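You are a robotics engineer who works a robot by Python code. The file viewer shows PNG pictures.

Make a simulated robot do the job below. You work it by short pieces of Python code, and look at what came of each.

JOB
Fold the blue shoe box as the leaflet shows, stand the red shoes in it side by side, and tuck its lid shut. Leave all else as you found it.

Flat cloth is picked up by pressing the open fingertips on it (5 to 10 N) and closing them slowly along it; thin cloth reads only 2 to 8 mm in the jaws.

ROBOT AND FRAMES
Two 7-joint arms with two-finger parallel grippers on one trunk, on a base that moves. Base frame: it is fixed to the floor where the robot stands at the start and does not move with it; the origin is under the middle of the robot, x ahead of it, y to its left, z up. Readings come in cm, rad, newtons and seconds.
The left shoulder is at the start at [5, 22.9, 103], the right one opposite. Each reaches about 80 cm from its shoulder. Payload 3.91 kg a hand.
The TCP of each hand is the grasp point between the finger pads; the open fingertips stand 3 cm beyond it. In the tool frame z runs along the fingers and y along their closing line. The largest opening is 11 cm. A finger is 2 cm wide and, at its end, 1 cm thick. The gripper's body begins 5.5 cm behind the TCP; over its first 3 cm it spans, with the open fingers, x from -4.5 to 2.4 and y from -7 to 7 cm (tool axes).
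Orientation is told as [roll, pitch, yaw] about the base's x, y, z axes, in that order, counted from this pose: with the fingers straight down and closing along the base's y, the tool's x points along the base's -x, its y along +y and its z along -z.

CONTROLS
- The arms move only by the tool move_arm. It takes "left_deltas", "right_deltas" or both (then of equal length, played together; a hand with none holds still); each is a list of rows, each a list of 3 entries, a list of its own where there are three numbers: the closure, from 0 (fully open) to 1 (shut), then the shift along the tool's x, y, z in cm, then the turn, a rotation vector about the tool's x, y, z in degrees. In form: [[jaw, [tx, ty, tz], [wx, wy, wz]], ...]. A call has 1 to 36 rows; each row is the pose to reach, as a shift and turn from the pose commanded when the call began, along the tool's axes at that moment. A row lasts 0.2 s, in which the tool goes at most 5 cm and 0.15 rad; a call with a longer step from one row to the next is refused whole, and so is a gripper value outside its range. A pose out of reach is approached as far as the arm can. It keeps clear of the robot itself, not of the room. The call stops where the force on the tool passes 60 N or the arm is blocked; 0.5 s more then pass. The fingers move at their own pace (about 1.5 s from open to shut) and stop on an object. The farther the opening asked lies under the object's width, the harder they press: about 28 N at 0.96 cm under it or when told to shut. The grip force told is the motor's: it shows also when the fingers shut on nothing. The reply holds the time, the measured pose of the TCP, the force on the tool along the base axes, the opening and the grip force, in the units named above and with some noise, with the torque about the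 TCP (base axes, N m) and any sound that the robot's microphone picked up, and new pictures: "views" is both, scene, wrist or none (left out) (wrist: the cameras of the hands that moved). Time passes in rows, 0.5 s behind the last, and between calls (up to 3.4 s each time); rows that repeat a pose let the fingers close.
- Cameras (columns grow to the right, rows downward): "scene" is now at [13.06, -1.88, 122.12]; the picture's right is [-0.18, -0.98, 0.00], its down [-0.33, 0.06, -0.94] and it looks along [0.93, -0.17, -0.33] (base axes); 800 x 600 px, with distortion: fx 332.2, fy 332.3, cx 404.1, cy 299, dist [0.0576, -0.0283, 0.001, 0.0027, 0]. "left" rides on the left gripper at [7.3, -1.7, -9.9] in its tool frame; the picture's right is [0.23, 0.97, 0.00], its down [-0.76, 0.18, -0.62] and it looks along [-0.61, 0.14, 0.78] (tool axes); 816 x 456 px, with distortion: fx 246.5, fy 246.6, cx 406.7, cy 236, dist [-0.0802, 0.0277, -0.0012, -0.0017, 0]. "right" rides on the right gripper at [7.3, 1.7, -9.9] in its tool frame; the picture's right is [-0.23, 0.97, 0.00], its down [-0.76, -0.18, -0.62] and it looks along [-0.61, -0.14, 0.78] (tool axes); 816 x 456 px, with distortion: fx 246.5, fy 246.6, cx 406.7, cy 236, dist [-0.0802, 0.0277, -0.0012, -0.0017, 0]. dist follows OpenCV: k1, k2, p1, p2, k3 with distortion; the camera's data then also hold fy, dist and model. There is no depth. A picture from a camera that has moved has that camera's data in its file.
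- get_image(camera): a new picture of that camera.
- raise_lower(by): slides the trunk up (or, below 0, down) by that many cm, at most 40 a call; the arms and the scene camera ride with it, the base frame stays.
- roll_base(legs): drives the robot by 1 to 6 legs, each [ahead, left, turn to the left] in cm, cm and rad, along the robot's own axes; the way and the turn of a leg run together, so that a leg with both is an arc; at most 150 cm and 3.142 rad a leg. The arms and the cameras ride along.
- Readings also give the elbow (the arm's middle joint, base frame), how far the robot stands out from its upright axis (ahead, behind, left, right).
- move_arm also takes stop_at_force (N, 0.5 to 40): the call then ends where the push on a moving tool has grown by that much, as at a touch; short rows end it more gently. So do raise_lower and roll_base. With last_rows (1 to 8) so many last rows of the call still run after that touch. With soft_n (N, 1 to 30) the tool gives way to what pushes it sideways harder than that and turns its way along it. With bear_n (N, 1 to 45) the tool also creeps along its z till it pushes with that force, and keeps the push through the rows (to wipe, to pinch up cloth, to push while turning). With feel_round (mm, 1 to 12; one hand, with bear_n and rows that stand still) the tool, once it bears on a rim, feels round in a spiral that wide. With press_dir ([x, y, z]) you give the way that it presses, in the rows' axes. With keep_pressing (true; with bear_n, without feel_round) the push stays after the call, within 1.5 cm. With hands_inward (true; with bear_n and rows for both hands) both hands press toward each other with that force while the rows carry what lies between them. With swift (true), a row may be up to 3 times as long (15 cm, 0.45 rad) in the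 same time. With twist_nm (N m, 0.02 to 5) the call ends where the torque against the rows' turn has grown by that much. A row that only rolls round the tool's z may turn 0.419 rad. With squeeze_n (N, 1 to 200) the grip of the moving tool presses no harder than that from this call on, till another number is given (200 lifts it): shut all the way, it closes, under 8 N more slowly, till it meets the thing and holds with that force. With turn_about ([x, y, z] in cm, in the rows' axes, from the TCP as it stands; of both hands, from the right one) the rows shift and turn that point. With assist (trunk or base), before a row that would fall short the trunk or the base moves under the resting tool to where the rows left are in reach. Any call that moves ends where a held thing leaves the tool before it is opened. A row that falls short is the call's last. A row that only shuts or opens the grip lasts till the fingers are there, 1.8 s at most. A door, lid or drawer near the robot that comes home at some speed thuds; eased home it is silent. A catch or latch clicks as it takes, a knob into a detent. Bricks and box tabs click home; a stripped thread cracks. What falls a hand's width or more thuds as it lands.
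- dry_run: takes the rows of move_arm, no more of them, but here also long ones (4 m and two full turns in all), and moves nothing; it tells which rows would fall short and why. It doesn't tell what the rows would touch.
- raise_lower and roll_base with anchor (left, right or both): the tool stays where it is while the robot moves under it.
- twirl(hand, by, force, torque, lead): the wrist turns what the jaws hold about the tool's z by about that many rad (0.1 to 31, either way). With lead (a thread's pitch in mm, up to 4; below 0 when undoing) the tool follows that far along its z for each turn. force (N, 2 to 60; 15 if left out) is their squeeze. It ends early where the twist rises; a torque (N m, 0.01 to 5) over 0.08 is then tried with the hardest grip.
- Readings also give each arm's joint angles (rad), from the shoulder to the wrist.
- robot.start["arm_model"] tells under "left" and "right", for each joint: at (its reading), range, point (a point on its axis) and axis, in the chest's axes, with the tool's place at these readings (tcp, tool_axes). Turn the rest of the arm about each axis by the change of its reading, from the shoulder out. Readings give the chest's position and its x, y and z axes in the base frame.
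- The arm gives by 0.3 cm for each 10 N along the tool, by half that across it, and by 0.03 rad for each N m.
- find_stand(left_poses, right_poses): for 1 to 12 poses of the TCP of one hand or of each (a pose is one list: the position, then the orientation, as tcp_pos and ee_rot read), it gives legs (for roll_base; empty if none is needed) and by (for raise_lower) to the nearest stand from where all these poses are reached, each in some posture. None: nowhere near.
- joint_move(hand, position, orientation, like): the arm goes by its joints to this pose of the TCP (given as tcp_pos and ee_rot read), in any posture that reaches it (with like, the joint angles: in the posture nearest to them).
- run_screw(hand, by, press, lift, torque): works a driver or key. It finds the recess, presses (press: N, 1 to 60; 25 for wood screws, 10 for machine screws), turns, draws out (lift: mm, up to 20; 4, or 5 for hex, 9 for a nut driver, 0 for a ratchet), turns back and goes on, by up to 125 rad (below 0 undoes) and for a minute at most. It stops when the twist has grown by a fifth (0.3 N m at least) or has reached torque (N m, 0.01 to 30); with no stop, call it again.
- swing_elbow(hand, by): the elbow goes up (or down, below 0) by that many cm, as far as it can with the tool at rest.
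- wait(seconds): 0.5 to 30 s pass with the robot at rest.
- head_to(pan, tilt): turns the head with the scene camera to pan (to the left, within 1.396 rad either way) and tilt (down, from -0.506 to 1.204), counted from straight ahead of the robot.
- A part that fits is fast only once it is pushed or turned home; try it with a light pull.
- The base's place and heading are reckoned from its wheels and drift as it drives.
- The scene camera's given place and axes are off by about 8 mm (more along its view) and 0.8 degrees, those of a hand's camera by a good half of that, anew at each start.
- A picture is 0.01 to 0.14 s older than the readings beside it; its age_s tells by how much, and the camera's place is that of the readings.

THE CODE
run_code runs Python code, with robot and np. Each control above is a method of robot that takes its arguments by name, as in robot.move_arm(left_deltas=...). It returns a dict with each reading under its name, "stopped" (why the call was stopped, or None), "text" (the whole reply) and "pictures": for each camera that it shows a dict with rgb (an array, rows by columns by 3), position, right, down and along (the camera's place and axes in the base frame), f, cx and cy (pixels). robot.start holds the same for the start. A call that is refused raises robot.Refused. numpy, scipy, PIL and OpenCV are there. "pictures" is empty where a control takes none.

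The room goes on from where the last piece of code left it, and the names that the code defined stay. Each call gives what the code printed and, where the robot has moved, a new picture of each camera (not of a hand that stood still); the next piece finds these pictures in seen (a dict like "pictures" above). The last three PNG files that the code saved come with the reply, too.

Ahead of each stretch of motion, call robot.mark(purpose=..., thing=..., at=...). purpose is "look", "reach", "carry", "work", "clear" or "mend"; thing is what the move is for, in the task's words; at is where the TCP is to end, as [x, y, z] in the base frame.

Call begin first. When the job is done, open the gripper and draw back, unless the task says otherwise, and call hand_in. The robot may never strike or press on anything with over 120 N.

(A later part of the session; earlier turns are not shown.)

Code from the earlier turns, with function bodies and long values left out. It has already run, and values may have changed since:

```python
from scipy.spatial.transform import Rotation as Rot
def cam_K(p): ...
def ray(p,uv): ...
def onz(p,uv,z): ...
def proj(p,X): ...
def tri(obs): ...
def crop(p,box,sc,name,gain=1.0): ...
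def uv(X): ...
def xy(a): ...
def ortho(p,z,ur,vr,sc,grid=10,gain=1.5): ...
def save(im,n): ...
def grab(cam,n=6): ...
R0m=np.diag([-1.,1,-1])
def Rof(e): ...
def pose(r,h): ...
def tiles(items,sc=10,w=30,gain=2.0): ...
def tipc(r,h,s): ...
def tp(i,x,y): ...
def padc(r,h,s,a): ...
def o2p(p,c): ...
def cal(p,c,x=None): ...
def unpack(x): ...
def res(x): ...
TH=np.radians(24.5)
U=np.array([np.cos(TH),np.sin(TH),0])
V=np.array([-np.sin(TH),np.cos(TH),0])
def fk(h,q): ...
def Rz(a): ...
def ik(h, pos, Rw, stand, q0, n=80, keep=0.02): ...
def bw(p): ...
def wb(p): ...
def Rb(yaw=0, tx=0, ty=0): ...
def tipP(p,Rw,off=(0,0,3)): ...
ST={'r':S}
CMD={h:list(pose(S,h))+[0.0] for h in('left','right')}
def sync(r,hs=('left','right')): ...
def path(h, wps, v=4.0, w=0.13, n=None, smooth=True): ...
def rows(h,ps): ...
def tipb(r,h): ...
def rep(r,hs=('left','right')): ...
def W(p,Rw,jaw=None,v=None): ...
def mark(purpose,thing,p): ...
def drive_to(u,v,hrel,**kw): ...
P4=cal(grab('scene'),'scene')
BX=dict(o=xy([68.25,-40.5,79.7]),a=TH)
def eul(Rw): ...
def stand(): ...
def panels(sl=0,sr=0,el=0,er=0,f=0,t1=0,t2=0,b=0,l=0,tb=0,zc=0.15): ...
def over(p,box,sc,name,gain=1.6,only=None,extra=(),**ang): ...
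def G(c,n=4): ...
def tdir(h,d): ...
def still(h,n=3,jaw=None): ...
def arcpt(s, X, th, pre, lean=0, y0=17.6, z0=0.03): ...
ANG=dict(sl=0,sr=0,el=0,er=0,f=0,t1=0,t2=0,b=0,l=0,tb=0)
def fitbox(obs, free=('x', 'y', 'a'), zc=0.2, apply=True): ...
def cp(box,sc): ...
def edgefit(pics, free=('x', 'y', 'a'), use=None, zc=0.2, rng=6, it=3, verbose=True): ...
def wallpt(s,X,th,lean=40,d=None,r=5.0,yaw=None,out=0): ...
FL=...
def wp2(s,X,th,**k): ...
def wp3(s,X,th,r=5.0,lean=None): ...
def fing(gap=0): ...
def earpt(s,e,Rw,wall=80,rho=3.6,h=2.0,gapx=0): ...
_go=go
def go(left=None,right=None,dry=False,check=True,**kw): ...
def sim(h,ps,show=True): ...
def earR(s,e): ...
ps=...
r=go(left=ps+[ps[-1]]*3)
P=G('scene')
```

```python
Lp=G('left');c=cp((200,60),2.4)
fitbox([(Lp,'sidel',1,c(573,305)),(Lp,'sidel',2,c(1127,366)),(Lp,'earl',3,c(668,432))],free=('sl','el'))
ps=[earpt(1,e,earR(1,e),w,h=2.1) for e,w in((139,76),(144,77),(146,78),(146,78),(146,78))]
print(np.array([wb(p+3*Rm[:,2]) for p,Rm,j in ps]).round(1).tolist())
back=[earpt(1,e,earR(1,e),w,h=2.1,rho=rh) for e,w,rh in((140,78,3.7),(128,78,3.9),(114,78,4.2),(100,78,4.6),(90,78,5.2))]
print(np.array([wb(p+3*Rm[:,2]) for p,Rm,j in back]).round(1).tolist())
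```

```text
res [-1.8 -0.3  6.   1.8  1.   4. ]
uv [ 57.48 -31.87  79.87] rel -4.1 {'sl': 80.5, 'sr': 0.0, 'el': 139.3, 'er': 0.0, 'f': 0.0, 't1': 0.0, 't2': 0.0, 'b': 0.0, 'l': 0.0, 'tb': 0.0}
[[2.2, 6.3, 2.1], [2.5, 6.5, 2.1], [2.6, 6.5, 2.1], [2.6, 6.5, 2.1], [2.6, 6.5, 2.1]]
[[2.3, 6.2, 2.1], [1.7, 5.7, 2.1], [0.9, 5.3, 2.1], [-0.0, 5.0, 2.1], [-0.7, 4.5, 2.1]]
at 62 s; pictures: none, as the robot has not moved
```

```python
def chain(h,ps,wps,**k):
    keep=list(CMD[h]);CMD[h]=list(ps[-1]) if ps else keep
    out=ps+path(h,wps,**k);CMD[h]=keep;return out
Rl=Rb(-90)
pl=chain('left',back,[W((-0.8,3.2,2.1),Rb(-90,-9,10),1.0),W((3.5,2.6,2.1),Rb(-90,-5,5),0.85),W((8,3.6,1.9),Rb(-90,-1,1),0.55),W((10,4,1.0),Rl,0.41)],v=2.2)
BXc=dict(o=BX['o'].copy(),a=BX['a']);BXt=dict(o=xy([62.95,-24.3,79.87]),a=TH+np.radians(-16))
sync(ST['r'],['right']);CMD['right'][2]=0.6
t0=CMD['right'][0];Rh=CMD['right'][1]
BX=BXt;Rr22=Rb(90,22);pre=W((2.0,-21,5.5),Rr22,1.0);BX=BXc
pr=still('right',4)+path('right',[(t0+[0,0,3.5]-1.0*V,Rh,0.7),(pre[0]+[0,0,1.5]+4*U+2*V,Rr22,0.9),pre],n=len(pl)-4)
print(len(pl));o=sim('right',pr,False);print(o[-1])
mark("reach","hold the blue shoe box floor with the left hand",pl[-1][0])
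r=go(pl,pr)
r=go(left=path('left',[W((10,4,0.1),Rl)],v=0.15),stop_at_force=4)
P=G('scene');Lp=G('left');ANG.update(sl=78,el=70)
over(P,(230,280,560,600),3.2,'a.png',**ANG);over(Lp,(100,0,716,330),2,'b.png',**ANG)
```

```text
11
(array([ 1.48 ,  0.977, -1.799,  2.138,  1.536, -0.995, -0.469]), np.float64(1.9525070466069798e-05), array([ 36.978, -74.403, 112.899]))
t 64.6 stopped: None []
  left tip [10.08  4.19  0.96] F [-0.1 -0.8  0.4] gap 6.51 0.0 elb [ 68.   1. 103.] q [ 1.13  0.44 -1.44  1.81  1.17 -1.59 -0.  ]
  right tip [  2.44 -13.06   5.  ] F [ 0.3  0.2 -0.5] gap 0.03 22.1 elb [ 37. -74. 112.] q [ 1.45  0.98 -1.78  2.14  1.52 -1.   -0.47]
t 66.3 stopped: stopped in row 6 (left hand): the force on the tool changed by as much as was asked; the commanded pose now lies on the row's line, as far along as the tool got []
  left tip [10.05  4.04  0.36] F [0.3 0.2 0. ] gap 6.51 0.0 elb [ 68.   2. 103.] q [ 1.12  0.44 -1.45  1.8   1.16 -1.58 -0.  ]
at 66 s; pictures: scene, right, left, a.png, b.png
```

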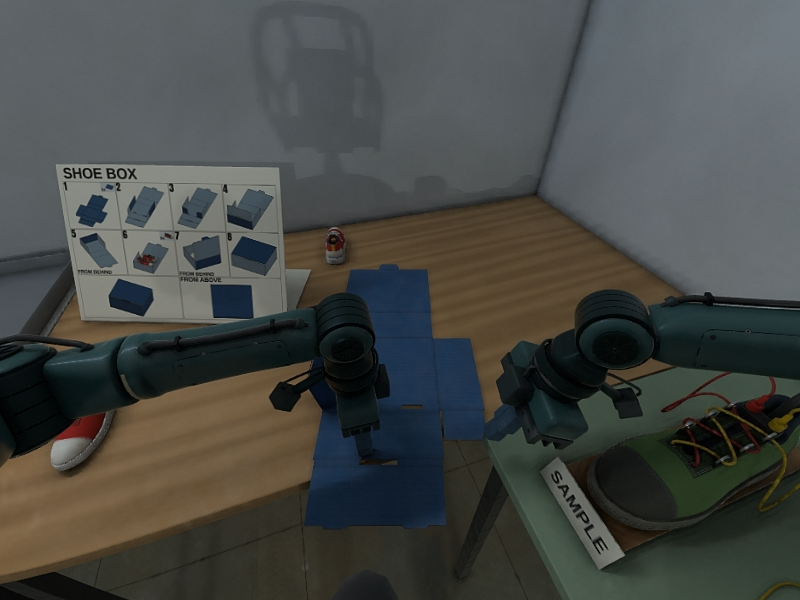

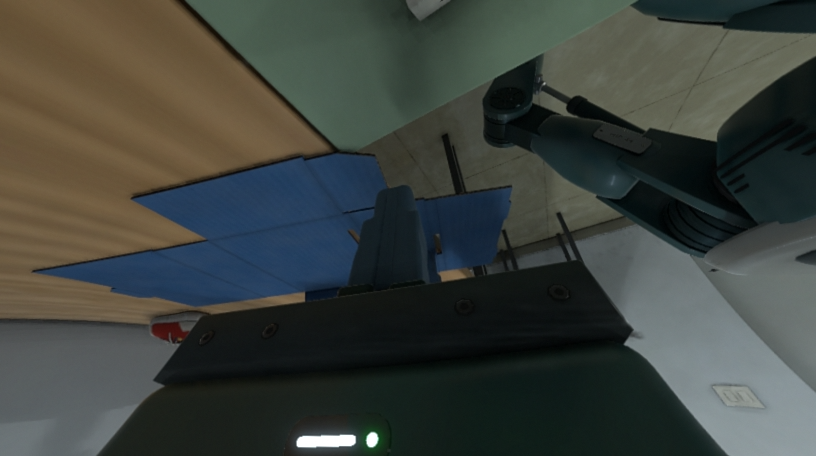

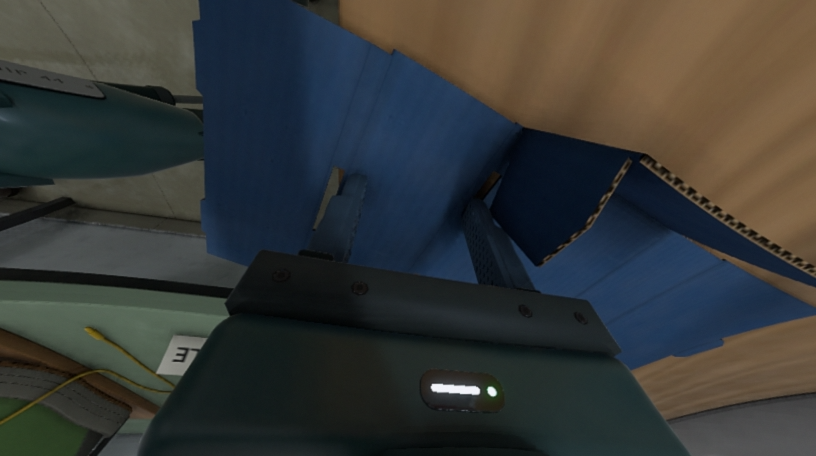

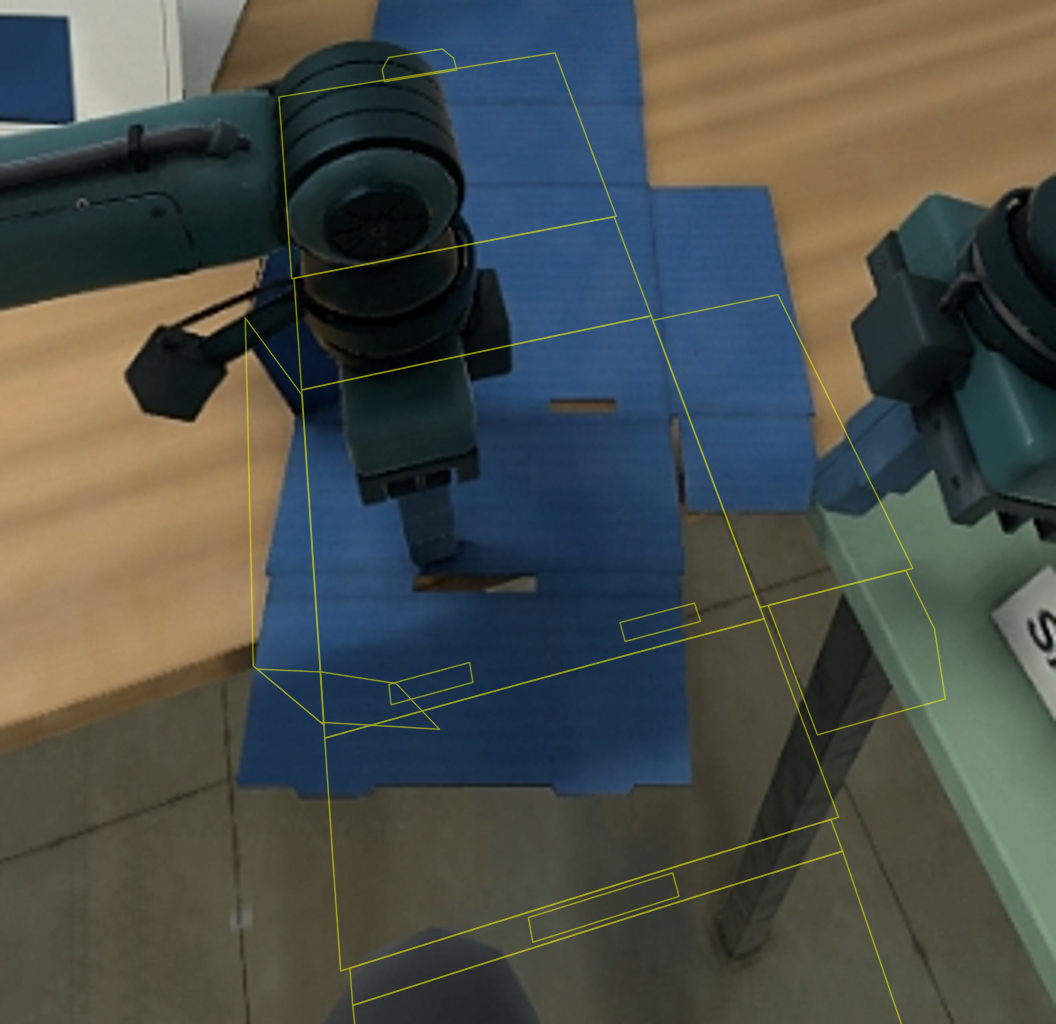

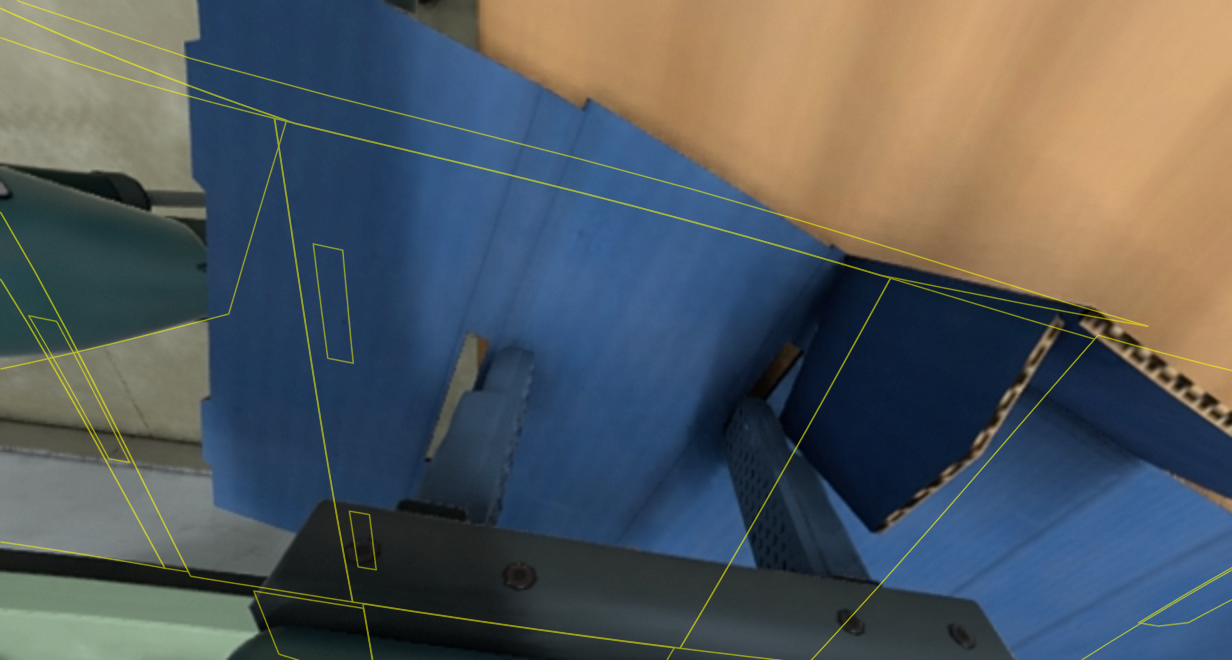

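```python
c=cp((230,280),3.2)
fitbox([(P,'sider',2,c(768,186)),(P,'sider',1,c(815,413)),(P,'slotr',[0,1,2,3],c(582,405)),(P,'slot',[0,1,2,3],c(476,583)),(P,'inner',2,c(237,786)),(P,'inner',11,c(691,783))])
edgefit([P],use=FL)
c=cp((100,0),2)
fitbox([(Lp,'sidel',1,c(1085,315)),(Lp,'earl',3,c(878,531)),(Lp,'earl',1,c(1060,318))],free=('sl','el'))
rep(ST['r'])
print(uv(bw([[0.47,-16.7,0],[38.65,9.55,0]])))
over(P,(230,220,560,560),3.2,'a.png',**ANG);over(Lp,(200,0,816,330),2,'b.png',**ANG)
save(np.abs(P['rgb'].astype(int)-P4['rgb']).clip(0,80).astype(np.uint8)[140:480,30:450].repeat(2,0).repeat(2,1)*3,'c.png')
```

```text
res [-0.1  0.2  0.1 -0.1  0.2 -0.3 -0.3 -0.2 -0.2  0.1  0.3  0.2]
uv [ 69.42 -32.06  79.87] rel -17.67 {'sl': 78.0, 'sr': 0.0, 'el': 70.0, 'er': 0.0, 'f': 0.0, 't1': 0.0, 't2': 0.0, 'b': 0.0, 'l': 0.0, 'tb': 0.0}
n 106 rms 0.3 uv [ 69.4  -32.03  79.87] rel -17.68 {'sl': 78.0, 'el': 70.0}
res [ 7.2  5.4 -0.2  6.1  8.7  0.8]
uv [ 69.4  -32.03  79.87] rel -17.68 {'sl': 81.5, 'sr': 0.0, 'el': 102.5, 'er': 0.0, 'f': 0.0, 't1': 0.0, 't2': 0.0, 'b': 0.0, 'l': 0.0, 'tb': 0.0}
t 66.3 stopped: stopped in row 6 (left hand): the force on the tool changed by as much as was asked; the commanded pose now lies on the row's line, as far along as the tool got []
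  left tip [-2.58  2.82  0.36] F [0.2 0.3 0. ] gap 6.51 0.0 elb [ 68.   2. 103.] q [ 1.12  0.44 -1.45  1.8   1.16 -1.58 -0.  ]
  right tip [ -5.95 -15.58   4.99] F [-0.8  0.1  0.3] gap 0.03 21.9 elb [ 37. -74. 112.] q [ 1.46  0.98 -1.78  2.13  1.52 -1.   -0.47]
[[ 64.774 -48.082  79.87 ]
 [109.123 -34.667  79.87 ]]
at 66 s; pictures: a.png, b.png, c.png
```

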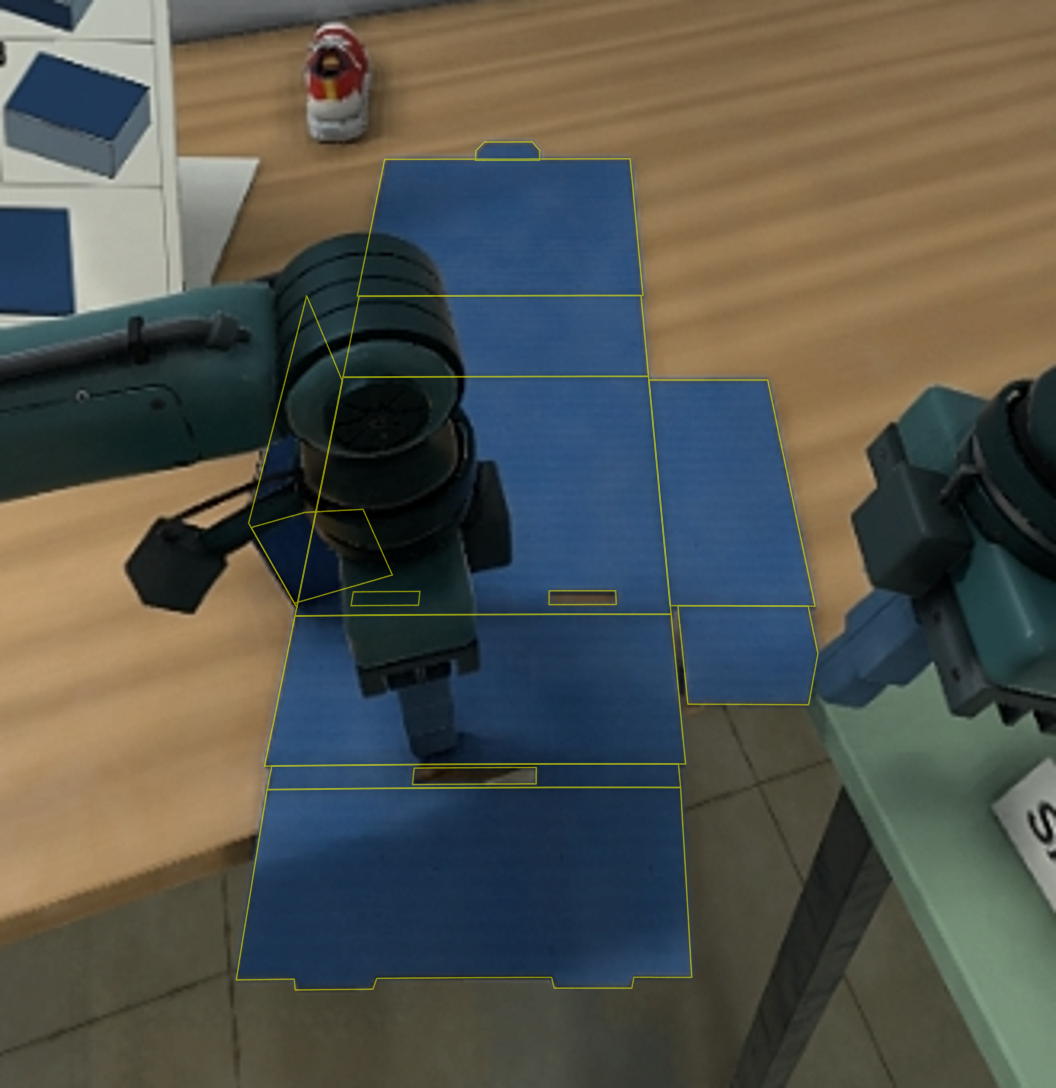

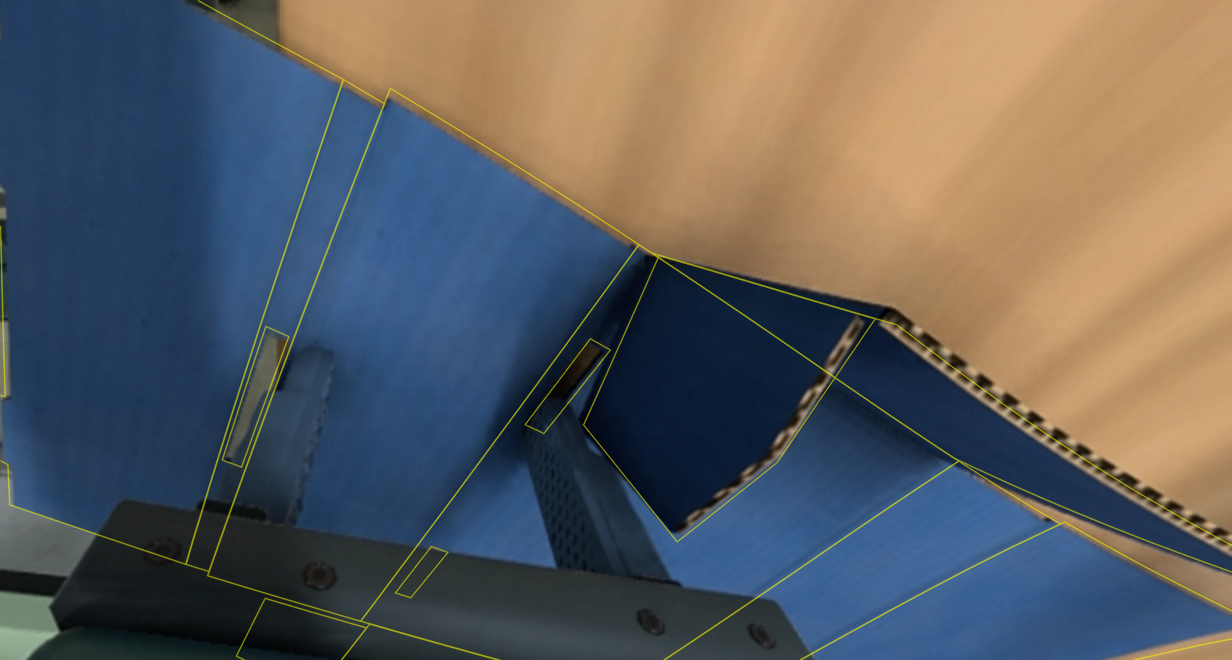

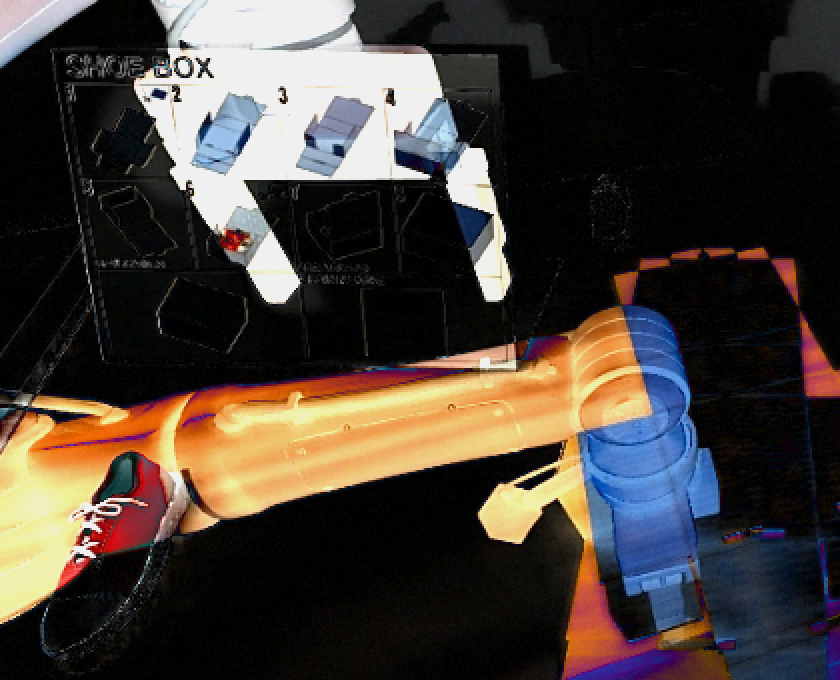

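```python
Rl=Rb(-90);CMD['left'][2]=0.41
pl=path('left',[W((-3.0,1.7,1.4),Rb(-83),0.41),W((1,1.5,1.6),Rl),W((6.5,1.9,1.6),Rl),W((10,3.6,0.9),Rl)],v=2.6)
mark("mend","hold the blue shoe box floor with the left hand",pl[-1][0])
r=go(left=pl)
r=go(left=path('left',[W((10,3.6,0.1),Rl)],v=0.15),stop_at_force=4)
t0=CMD['left'][0];Rh=CMD['left'][1]
d=xy([-6.6,7.7,0])
pl=still('left',3)+path('left',[(t0+d*1.03,Rh)],v=0.7)
mark("carry","blue shoe box blank: slide its right wall over the table edge",pl[-1][0])
r=go(left=pl+[pl[-1]]*2,bear_n=8,press_dir=tdir('left',(0,0,-1)),keep_pressing=True)
BX['o']=BX['o']+d
P=G('scene');edgefit([P],use=FL,rng=12,it=4);rep(r)
print(uv(bw([[0.47,-16.7,0],[38.65,9.55,0]])))
over(P,(200,250,560,600),3,'a.png',**ANG)
```

```text
t 68.1 stopped: None []
  left tip [10.09  3.63  1.04] F [0.1 0.2 1.1] gap 6.51 0.1 elb [ 69.  -4. 105.] q [ 1.23  0.27 -1.41  1.24  1.24 -1.52 -0.62]
t 70.1 stopped: stopped in row 6 (left hand): the force on the tool changed by as much as was asked; the commanded pose now lies on the row's line, as far along as the tool got []
  left tip [10.12  3.55  0.44] F [-0.3  0.6  0.3] gap 6.51 0.1 elb [ 69.  -4. 105.] q [ 1.22  0.26 -1.42  1.23  1.23 -1.52 -0.63]
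t 74.3 stopped: None ['left_mean force: [2.11, -1.01, 6.91]', 'right_mean force: [0.55, 0.32, -0.12]']
  left tip [1.26 9.06 0.45] F [ 1.2 -1.9  6.1] gap 6.51 0.0 elb [ 68.   6. 104.] q [ 1.13  0.57 -1.41  1.74  1.19 -1.55 -0.43]
n 109 rms 0.36 uv [ 66.25 -28.04  79.87] rel -16.66 {'sl': 81.5, 'el': 102.5}
t 74.3 stopped: None ['left_mean force: [2.11, -1.01, 6.91]', 'right_mean force: [0.55, 0.32, -0.12]']
  left tip [5.58 6.12 0.45] F [ 1.2 -1.9  6.1] gap 6.51 0.0 elb [ 68.   6. 104.] q [ 1.13  0.57 -1.41  1.74  1.19 -1.55 -0.43]
  right tip [ -2.08 -18.41   4.99] F [ 0.2 -0.  -0.1] gap 0.03 22.0 elb [ 37. -75. 112.] q [ 1.46  0.98 -1.78  2.13  1.52 -1.   -0.47]
[[ 61.91  -44.169  79.87 ]
 [106.014 -29.968  79.87 ]]
at 74 s; pictures: scene, left, a.png
```

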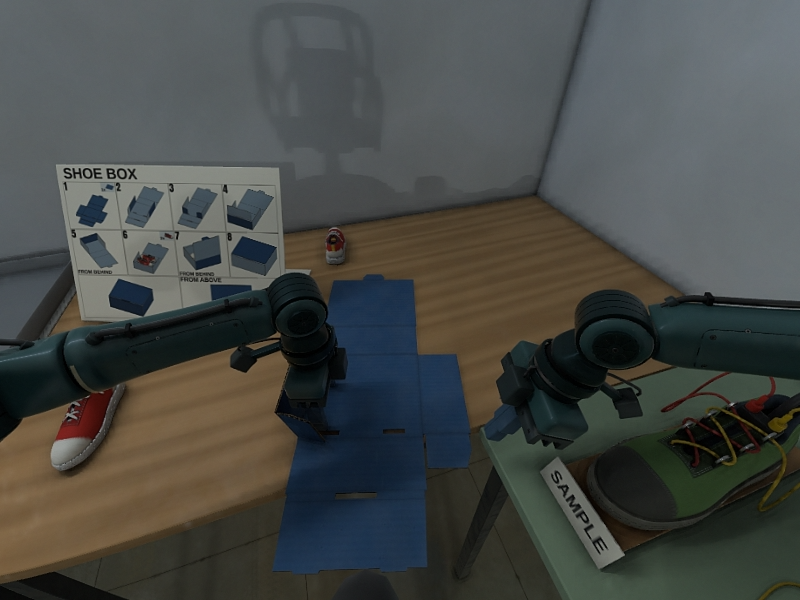

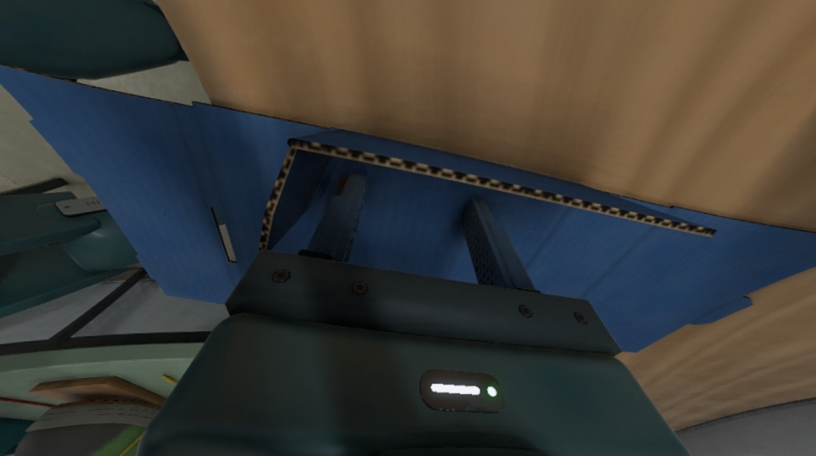

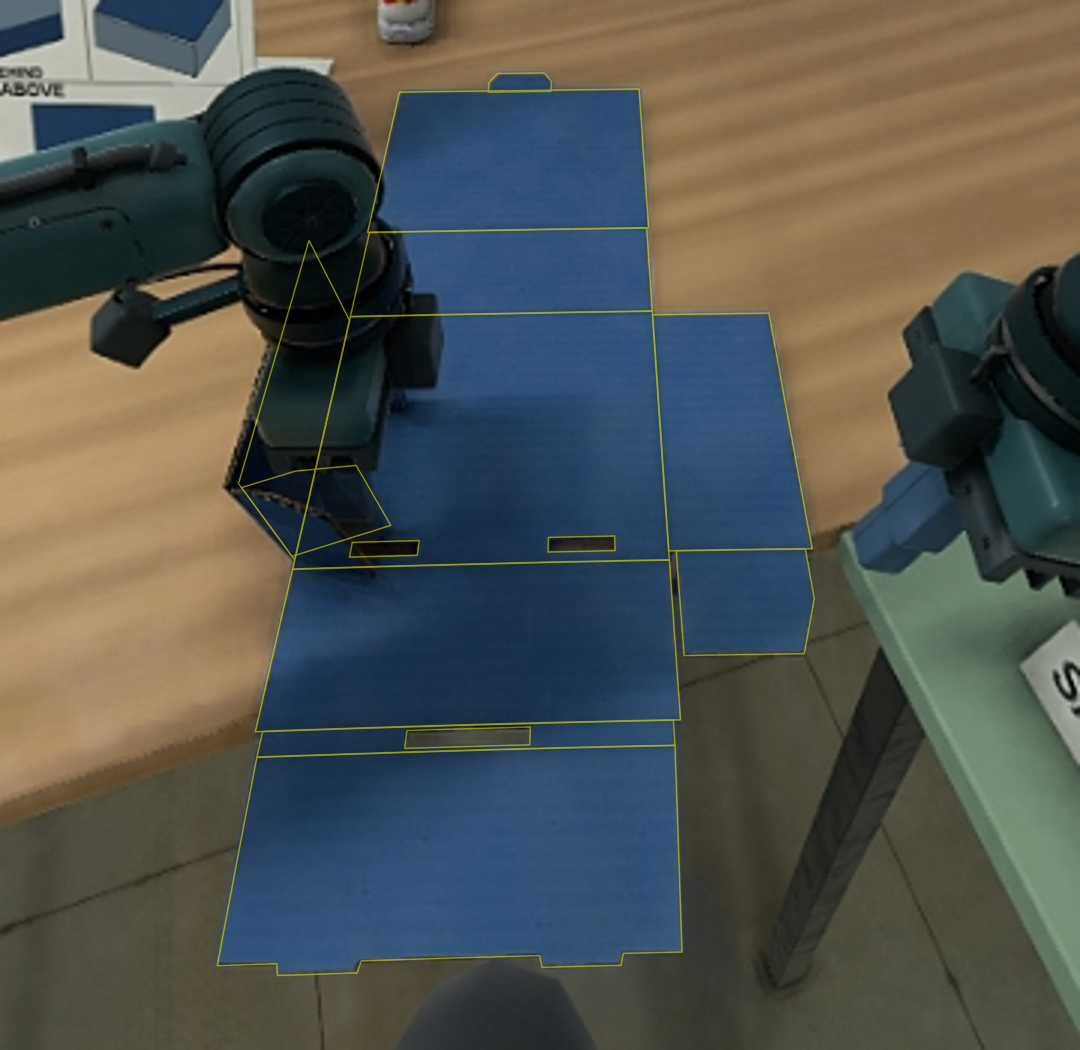

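```python
ANG.update(sl=78,el=68)
Rl=Rb(-90);sync(ST['r'],['left']);CMD['left'][2]=0.41
dx,dy=-4.2,2.7
pl=path('left',[W((5.5,6.3,0.7),Rl),W((4.9,8.2,0.7),Rl),W((4.9+dx,8.25+dy,0.7),Rl)],v=0.8,smooth=False)
pl+=[pl[-1]]
pl=chain('left',pl,[W((9.6+dx,4.2+dy,1.0),Rl)],v=2.2)
mark("mend","blue shoe box blank: tow its right wall over the table edge",pl[-1][0])
r=go(left=pl)
BX['o']=bw([dx,dy,0])
P=G('scene');edgefit([P],use=FL,rng=12,it=4);rep(r)
print(uv(bw([[0.47,-16.7,0],[38.65,9.55,0]])))
over(P,(200,250,560,600),3,'a.png',**ANG)
```

```text
t 77.6 stopped: None []
  left tip [5.37 6.91 0.69] F [ 0.3 -0.5  0.2] gap 6.51 0.0 elb [ 67.   6. 104.] q [ 1.12  0.59 -1.4   1.76  1.19 -1.56 -0.44]
n 92 rms 0.3 uv [ 63.9  -24.72  79.87] rel -15.74 {'sl': 78.0, 'el': 68.0}
t 77.6 stopped: None []
  left tip [8.64 4.26 0.69] F [ 0.3 -0.5  0.2] gap 6.51 0.0 elb [ 67.   6. 104.] q [ 1.12  0.59 -1.4   1.76  1.19 -1.56 -0.44]
  right tip [  0.81 -20.91   5.  ] F [ 0.2 -0.7 -0.1] gap 0.03 21.8 elb [ 37. -74. 113.] q [ 1.46  0.98 -1.78  2.13  1.52 -1.   -0.47]
[[ 59.82  -40.919  79.87 ]
 [103.689 -26.008  79.87 ]]
at 78 s; pictures: scene, left, a.png
```

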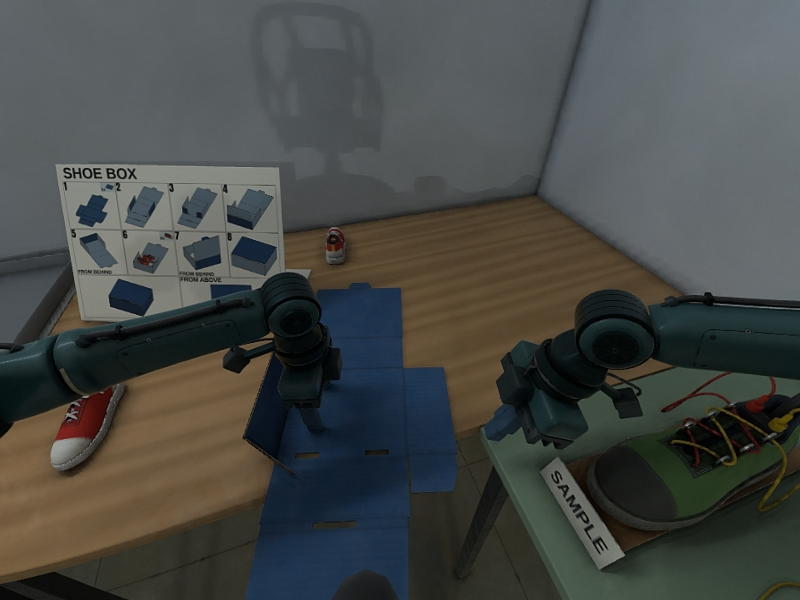

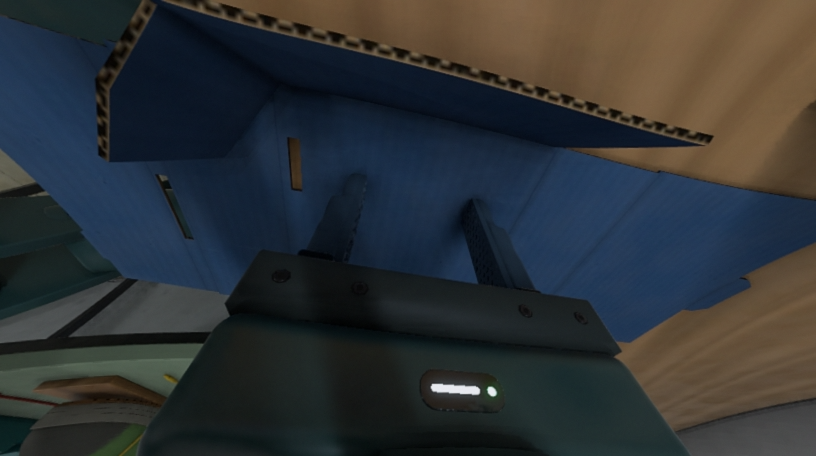

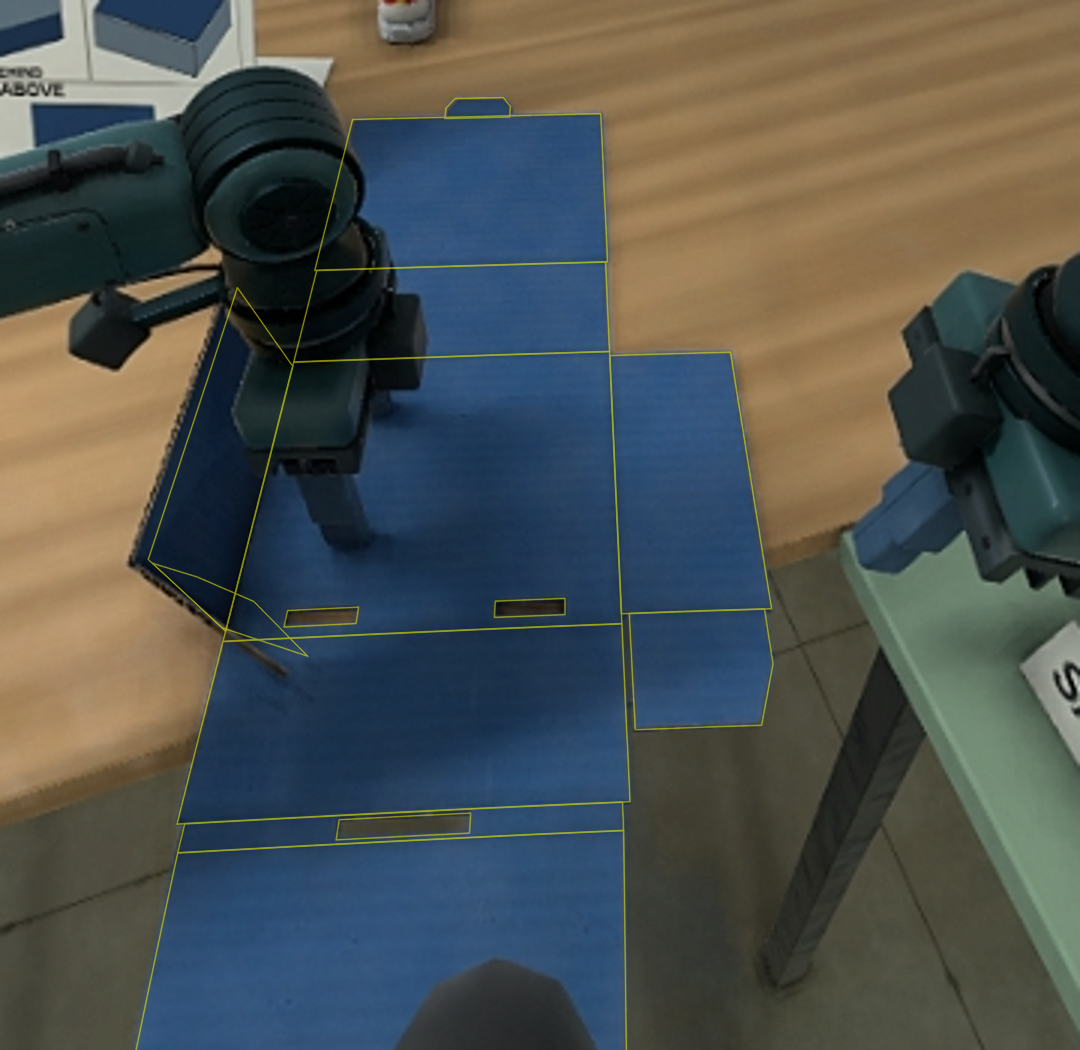

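```python
def sync(r,hs=('left','right')):
    for h in hs:
        t,Rm=pose(r,h);f=np.array(r.get(h+'_mean force',r[h+'_ft_force']) if not r['stopped'] else r[h+'_ft_force'],float)
        if np.linalg.norm(f)>2.5: t=t-Rm@((Rm.T@f)*[.015,.015,.03])
        CMD[h][:2]=t,Rm
Lp=G('left');c=cp((200,250),3)
fitbox([(P,'sidel',1,c(132,564)),(P,'earl',3,c(287,675)),(Lp,'sidel',2,(711,139)),(Lp,'earl',3,(104,160))],free=('sl','el'))
sync(ST['r'])
Rl=Rb(-90)
mark("work","hold the blue shoe box floor down",tipP((9.2,3.9,0.4),Rl))
r=go(left=path('left',[W((9.2,3.9,0.6),Rl),W((9.2,3.9,0.1),Rl)],v=0.2),stop_at_force=4)
r=go(left=still('left',4),bear_n=10,press_dir=tdir('left',(0,0,-1)),keep_pressing=True)
def wl(s,X,th,lean,d,out=0):
    t=np.radians(th);Rw=Rb(-90*s,-lean*s);fa=np.radians(90-lean)
    e=7.28*np.array([np.cos(t),np.sin(t)])+np.array([np.sin(t),-np.cos(t)])*.15-d*np.array([np.cos(fa),np.sin(fa)])
    return (tipP((X,s*(9.42+e[0]+out),.15+e[1]),Rw,(-1,0,3)),Rw,1.0)
p1=wl(-1,1.5,-1,23,1.3,out=0.9)
ps=path('right',[(p1[0]+[0,0,2.5],p1[1],1.0),p1+(1.2,)],v=2.0)
for p,Rm,j in ps[-1:]:
    print('corners',uv(np.array([p+Rm@q for q in fing()])).round(1).tolist())
    print('cam',uv(p+Rm@np.array([7.2,2.4,-9.6])))
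mark("reach","right side wall of the blue shoe box",ps[-1][0])
r=go(right=ps);rep(r,['left'])
over(G('scene'),(330,330,660,560),3.5,'a.png',**ANG);over(G('right'),(100,0,716,330),2,'b.png',**ANG)
```

```text
res [  0.1  -0.9 -21.5 -19.4  16.2   1.2  -0.9   5.9]
uv [ 63.9  -24.72  79.87] rel -15.74 {'sl': 72.4, 'sr': 0.0, 'el': 59.0, 'er': 0.0, 'f': 0.0, 't1': 0.0, 't2': 0.0, 'b': 0.0, 'l': 0.0, 'tb': 0.0}
t 79.5 stopped: stopped in row 6 (left hand): the force on the tool changed by as much as was asked; the commanded pose now lies on the row's line, as far along as the tool got []
  left tip [9.28 3.78 0.39] F [-0.1  0.2  0.4] gap 6.51 0.2 elb [ 68.   6. 104.] q [ 1.12  0.57 -1.39  1.73  1.19 -1.56 -0.43]
t 80.4 stopped: None ['left_mean force: [-1.58, 1.34, 9.06]', 'right_mean force: [-0.08, -0.05, 0.06]']
  left tip [9.3  3.78 0.38] F [-2.7  3.5 11.5] gap 6.5 0.1 elb [ 68.   6. 103.] q [ 1.12  0.57 -1.39  1.73  1.19 -1.56 -0.43]
corners [[61.7, -41.8, 78.5], [61.4, -43.0, 81.3], [59.7, -41.3, 78.5], [59.4, -42.4, 81.3], [61.2, -43.6, 77.8], [60.9, -44.7, 80.5], [59.2, -43.1, 77.8], [58.9, -44.2, 80.5], [62.0, -43.1, 81.3], [61.8, -43.7, 82.7], [58.8, -42.3, 81.3], [58.6, -42.8, 82.7], [61.5, -44.9, 80.5], [61.3, -45.5, 81.9], [58.3, -44.0, 80.5], [58.1, -44.6, 81.9]]
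cam [ 55.014 -52.925  86.941]
t 82.0 stopped: None []
  right tip [  1.43 -18.05  -1.76] F [-0.3 -0.8 -0.2] gap 0.03 22.3 elb [ 40. -72. 109.] q [ 1.3   0.84 -1.83  2.    1.38 -0.87 -0.44]
t 82.0 stopped: None []
  left tip [9.29 3.77 0.38] F [-2.1  0.9 10.3] gap 6.5 0.1 elb [ 68.   6. 103.] q [ 1.12  0.57 -1.39  1.73  1.19 -1.56 -0.43]
at 82 s; pictures: scene, right, left, a.png, b.png
```

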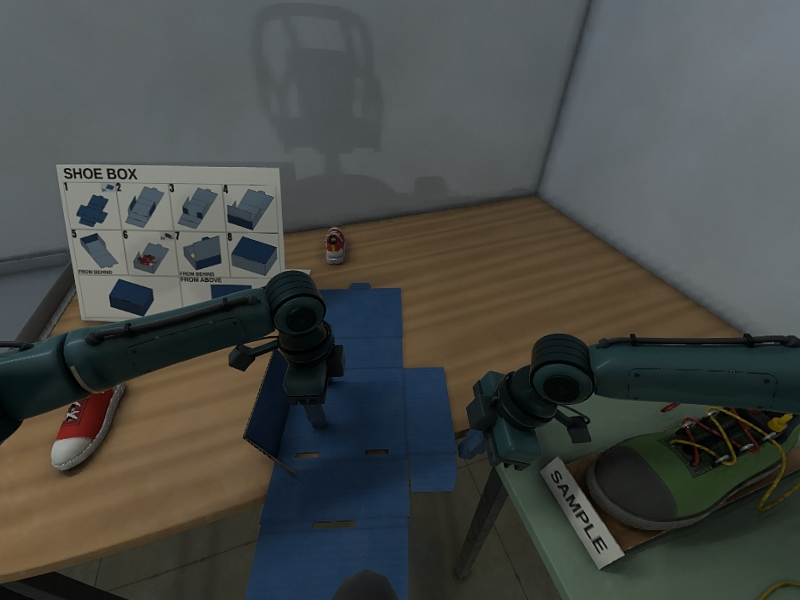

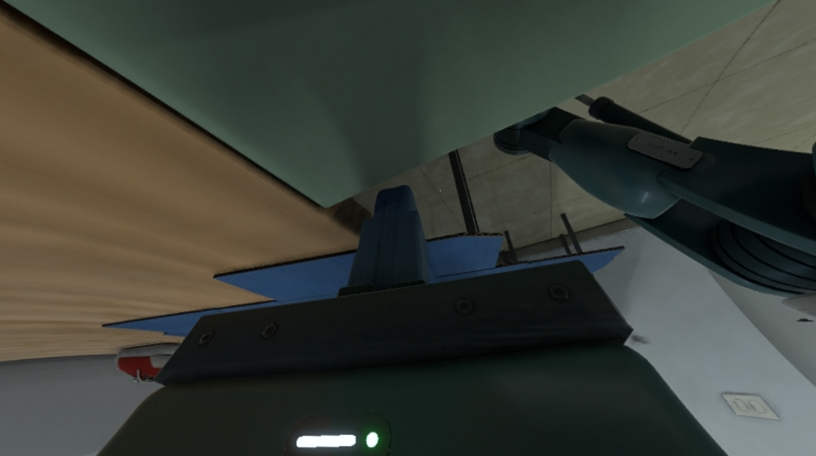

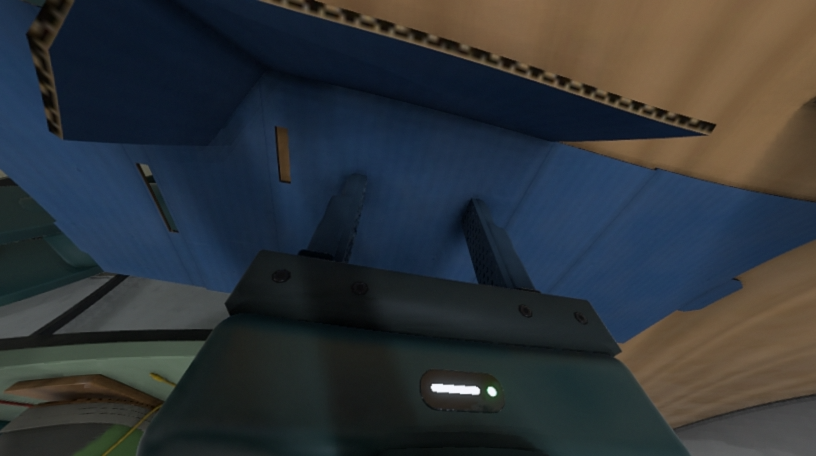

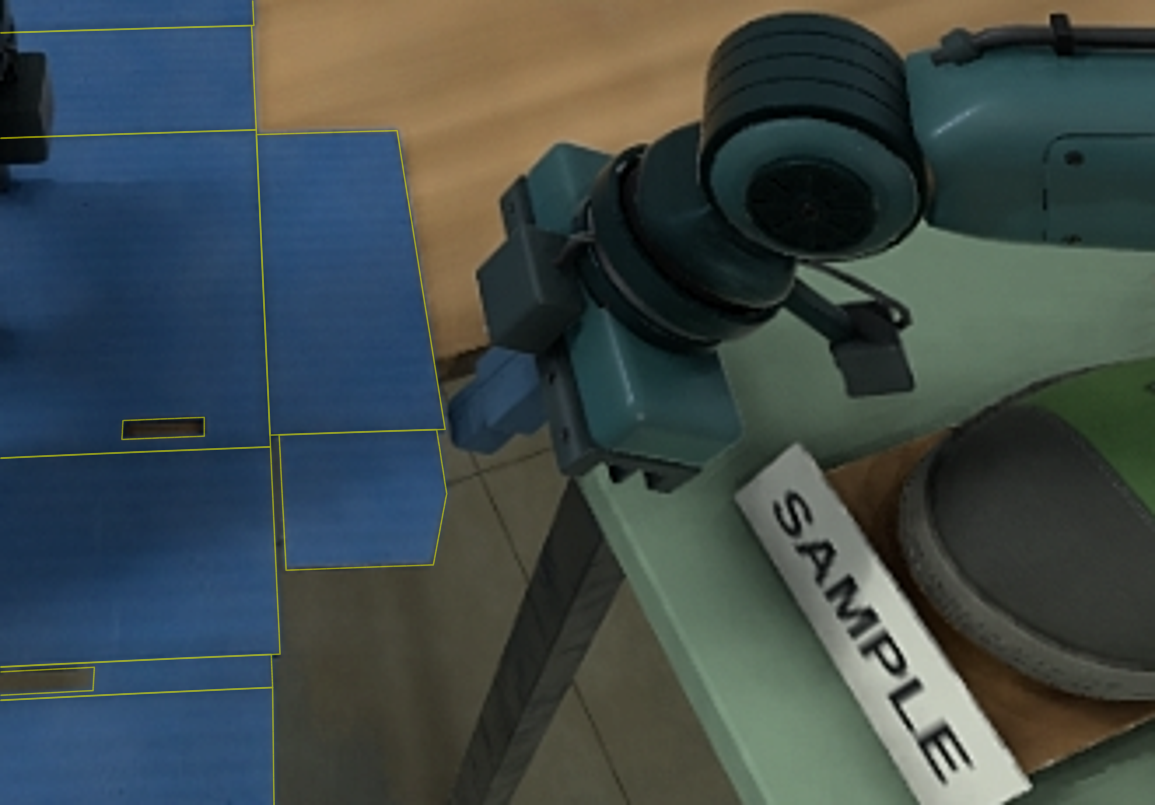

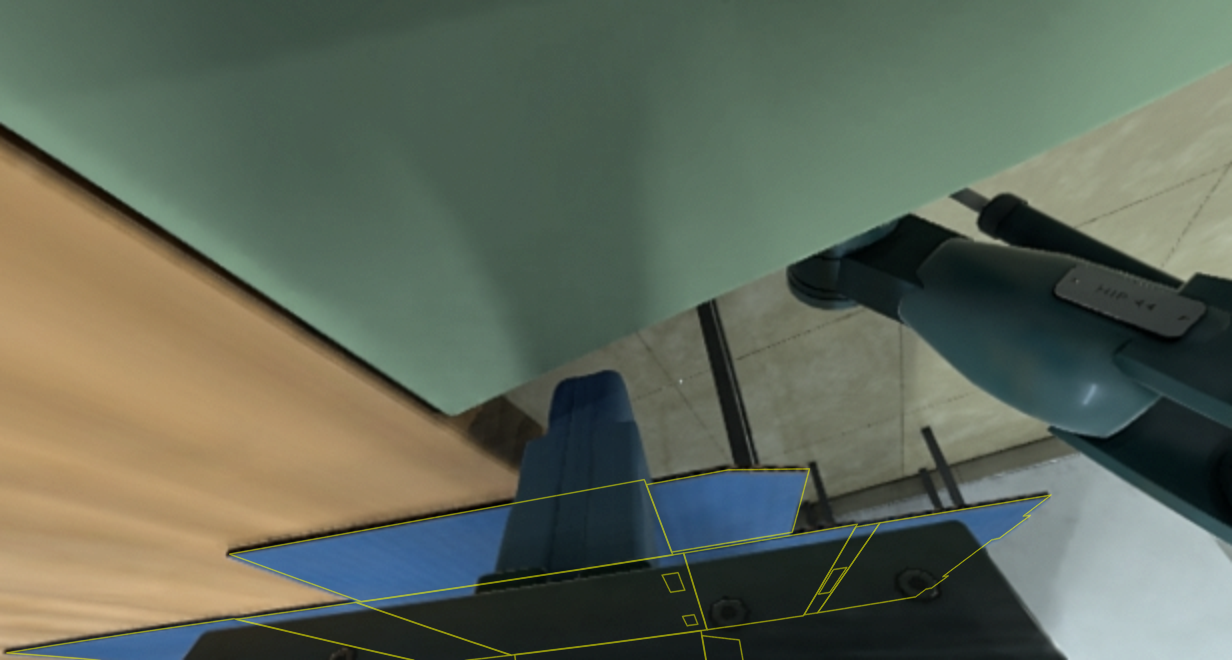

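```python
ps=[wl(-1,1.5,-1,23,1.3,out=0.3),wl(-1,1.5,1,23,1.3),wl(-1,1.5,6,24,1.3),wl(-1,1.5,13,27,1.35),wl(-1,1.6,21,31,1.4),wl(-1,1.9,30,35,1.5),wl(-1,2.5,40,38,1.6)]
ps+=[wp3(-1,X,a,5.6) for X,a in((3.4,51),(4.4,62),(5.4,74),(6.2,86),(6.8,98),(7,110),(7,121),(7,130),(7,136))]
ps2=[wp3(-1,7,a,5.6) for a in(139,142,144.5,146.5,148)]
mark("work","fold the right side wall up and crease it",ps2[-1][0])
r=go(right=ps);rep(r,['left'])
r=go(right=ps2+[ps2[-1]]*2,stop_at_force=7);rep(r,['left'])
P=G('scene');ANG['sr']=143
FL2={'lid':[(1,2),(3,0)],'back':[(1,2),(3,0)],'inner':[(1,2),(11,0),(6,7)],'front':[(1,2),(3,0)],'lidend':[(2,3)]}
edgefit([P],use=FL2)
over(P,(200,250,560,600),3,'a.png',**ANG);over(G('right'),(100,0,716,330),2,'b.png',**ANG)
```

```text
t 85.5 stopped: None []
  right tip [ 7.13 -6.33  3.66] F [-1.3 -2.1  2.1] gap 0.03 21.9 elb [ 47. -67. 109.] q [ 1.38  0.56 -1.74  1.78  1.59 -0.8  -0.44]
t 85.5 stopped: None []
  left tip [9.34 3.96 0.38] F [ 1.1  2.6 10.2] gap 6.51 0.0 elb [ 68.   6. 104.] q [ 1.12  0.57 -1.39  1.72  1.19 -1.56 -0.43]
t 87.2 stopped: stopped in row 6 (right hand): the force on the tool changed by as much as was asked; the commanded pose now lies on the row's line, as far along as the tool got []
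  right tip [ 7.05 -5.92  3.26] F [-2.6 -3.5  2.3] gap 0.03 21.6 elb [ 49. -66. 110.] q [ 1.41  0.49 -1.76  1.75  1.56 -0.87 -0.38]
t 87.2 stopped: stopped in row 6 (right hand): the force on the tool changed by as much as was asked; the commanded pose now lies on the row's line, as far along as the tool got []
  left tip [9.34 3.96 0.38] F [ 1.1  2.4 10.3] gap 6.51 0.0 elb [ 68.   6. 104.] q [ 1.12  0.57 -1.39  1.72  1.19 -1.56 -0.43]
n 50 rms 0.24 uv [ 64.06 -24.73  79.87] rel -15.11 {'sl': 72.4, 'sr': 143.0, 'el': 59.0}
at 87 s; pictures: scene, right, a.png, b.png
```

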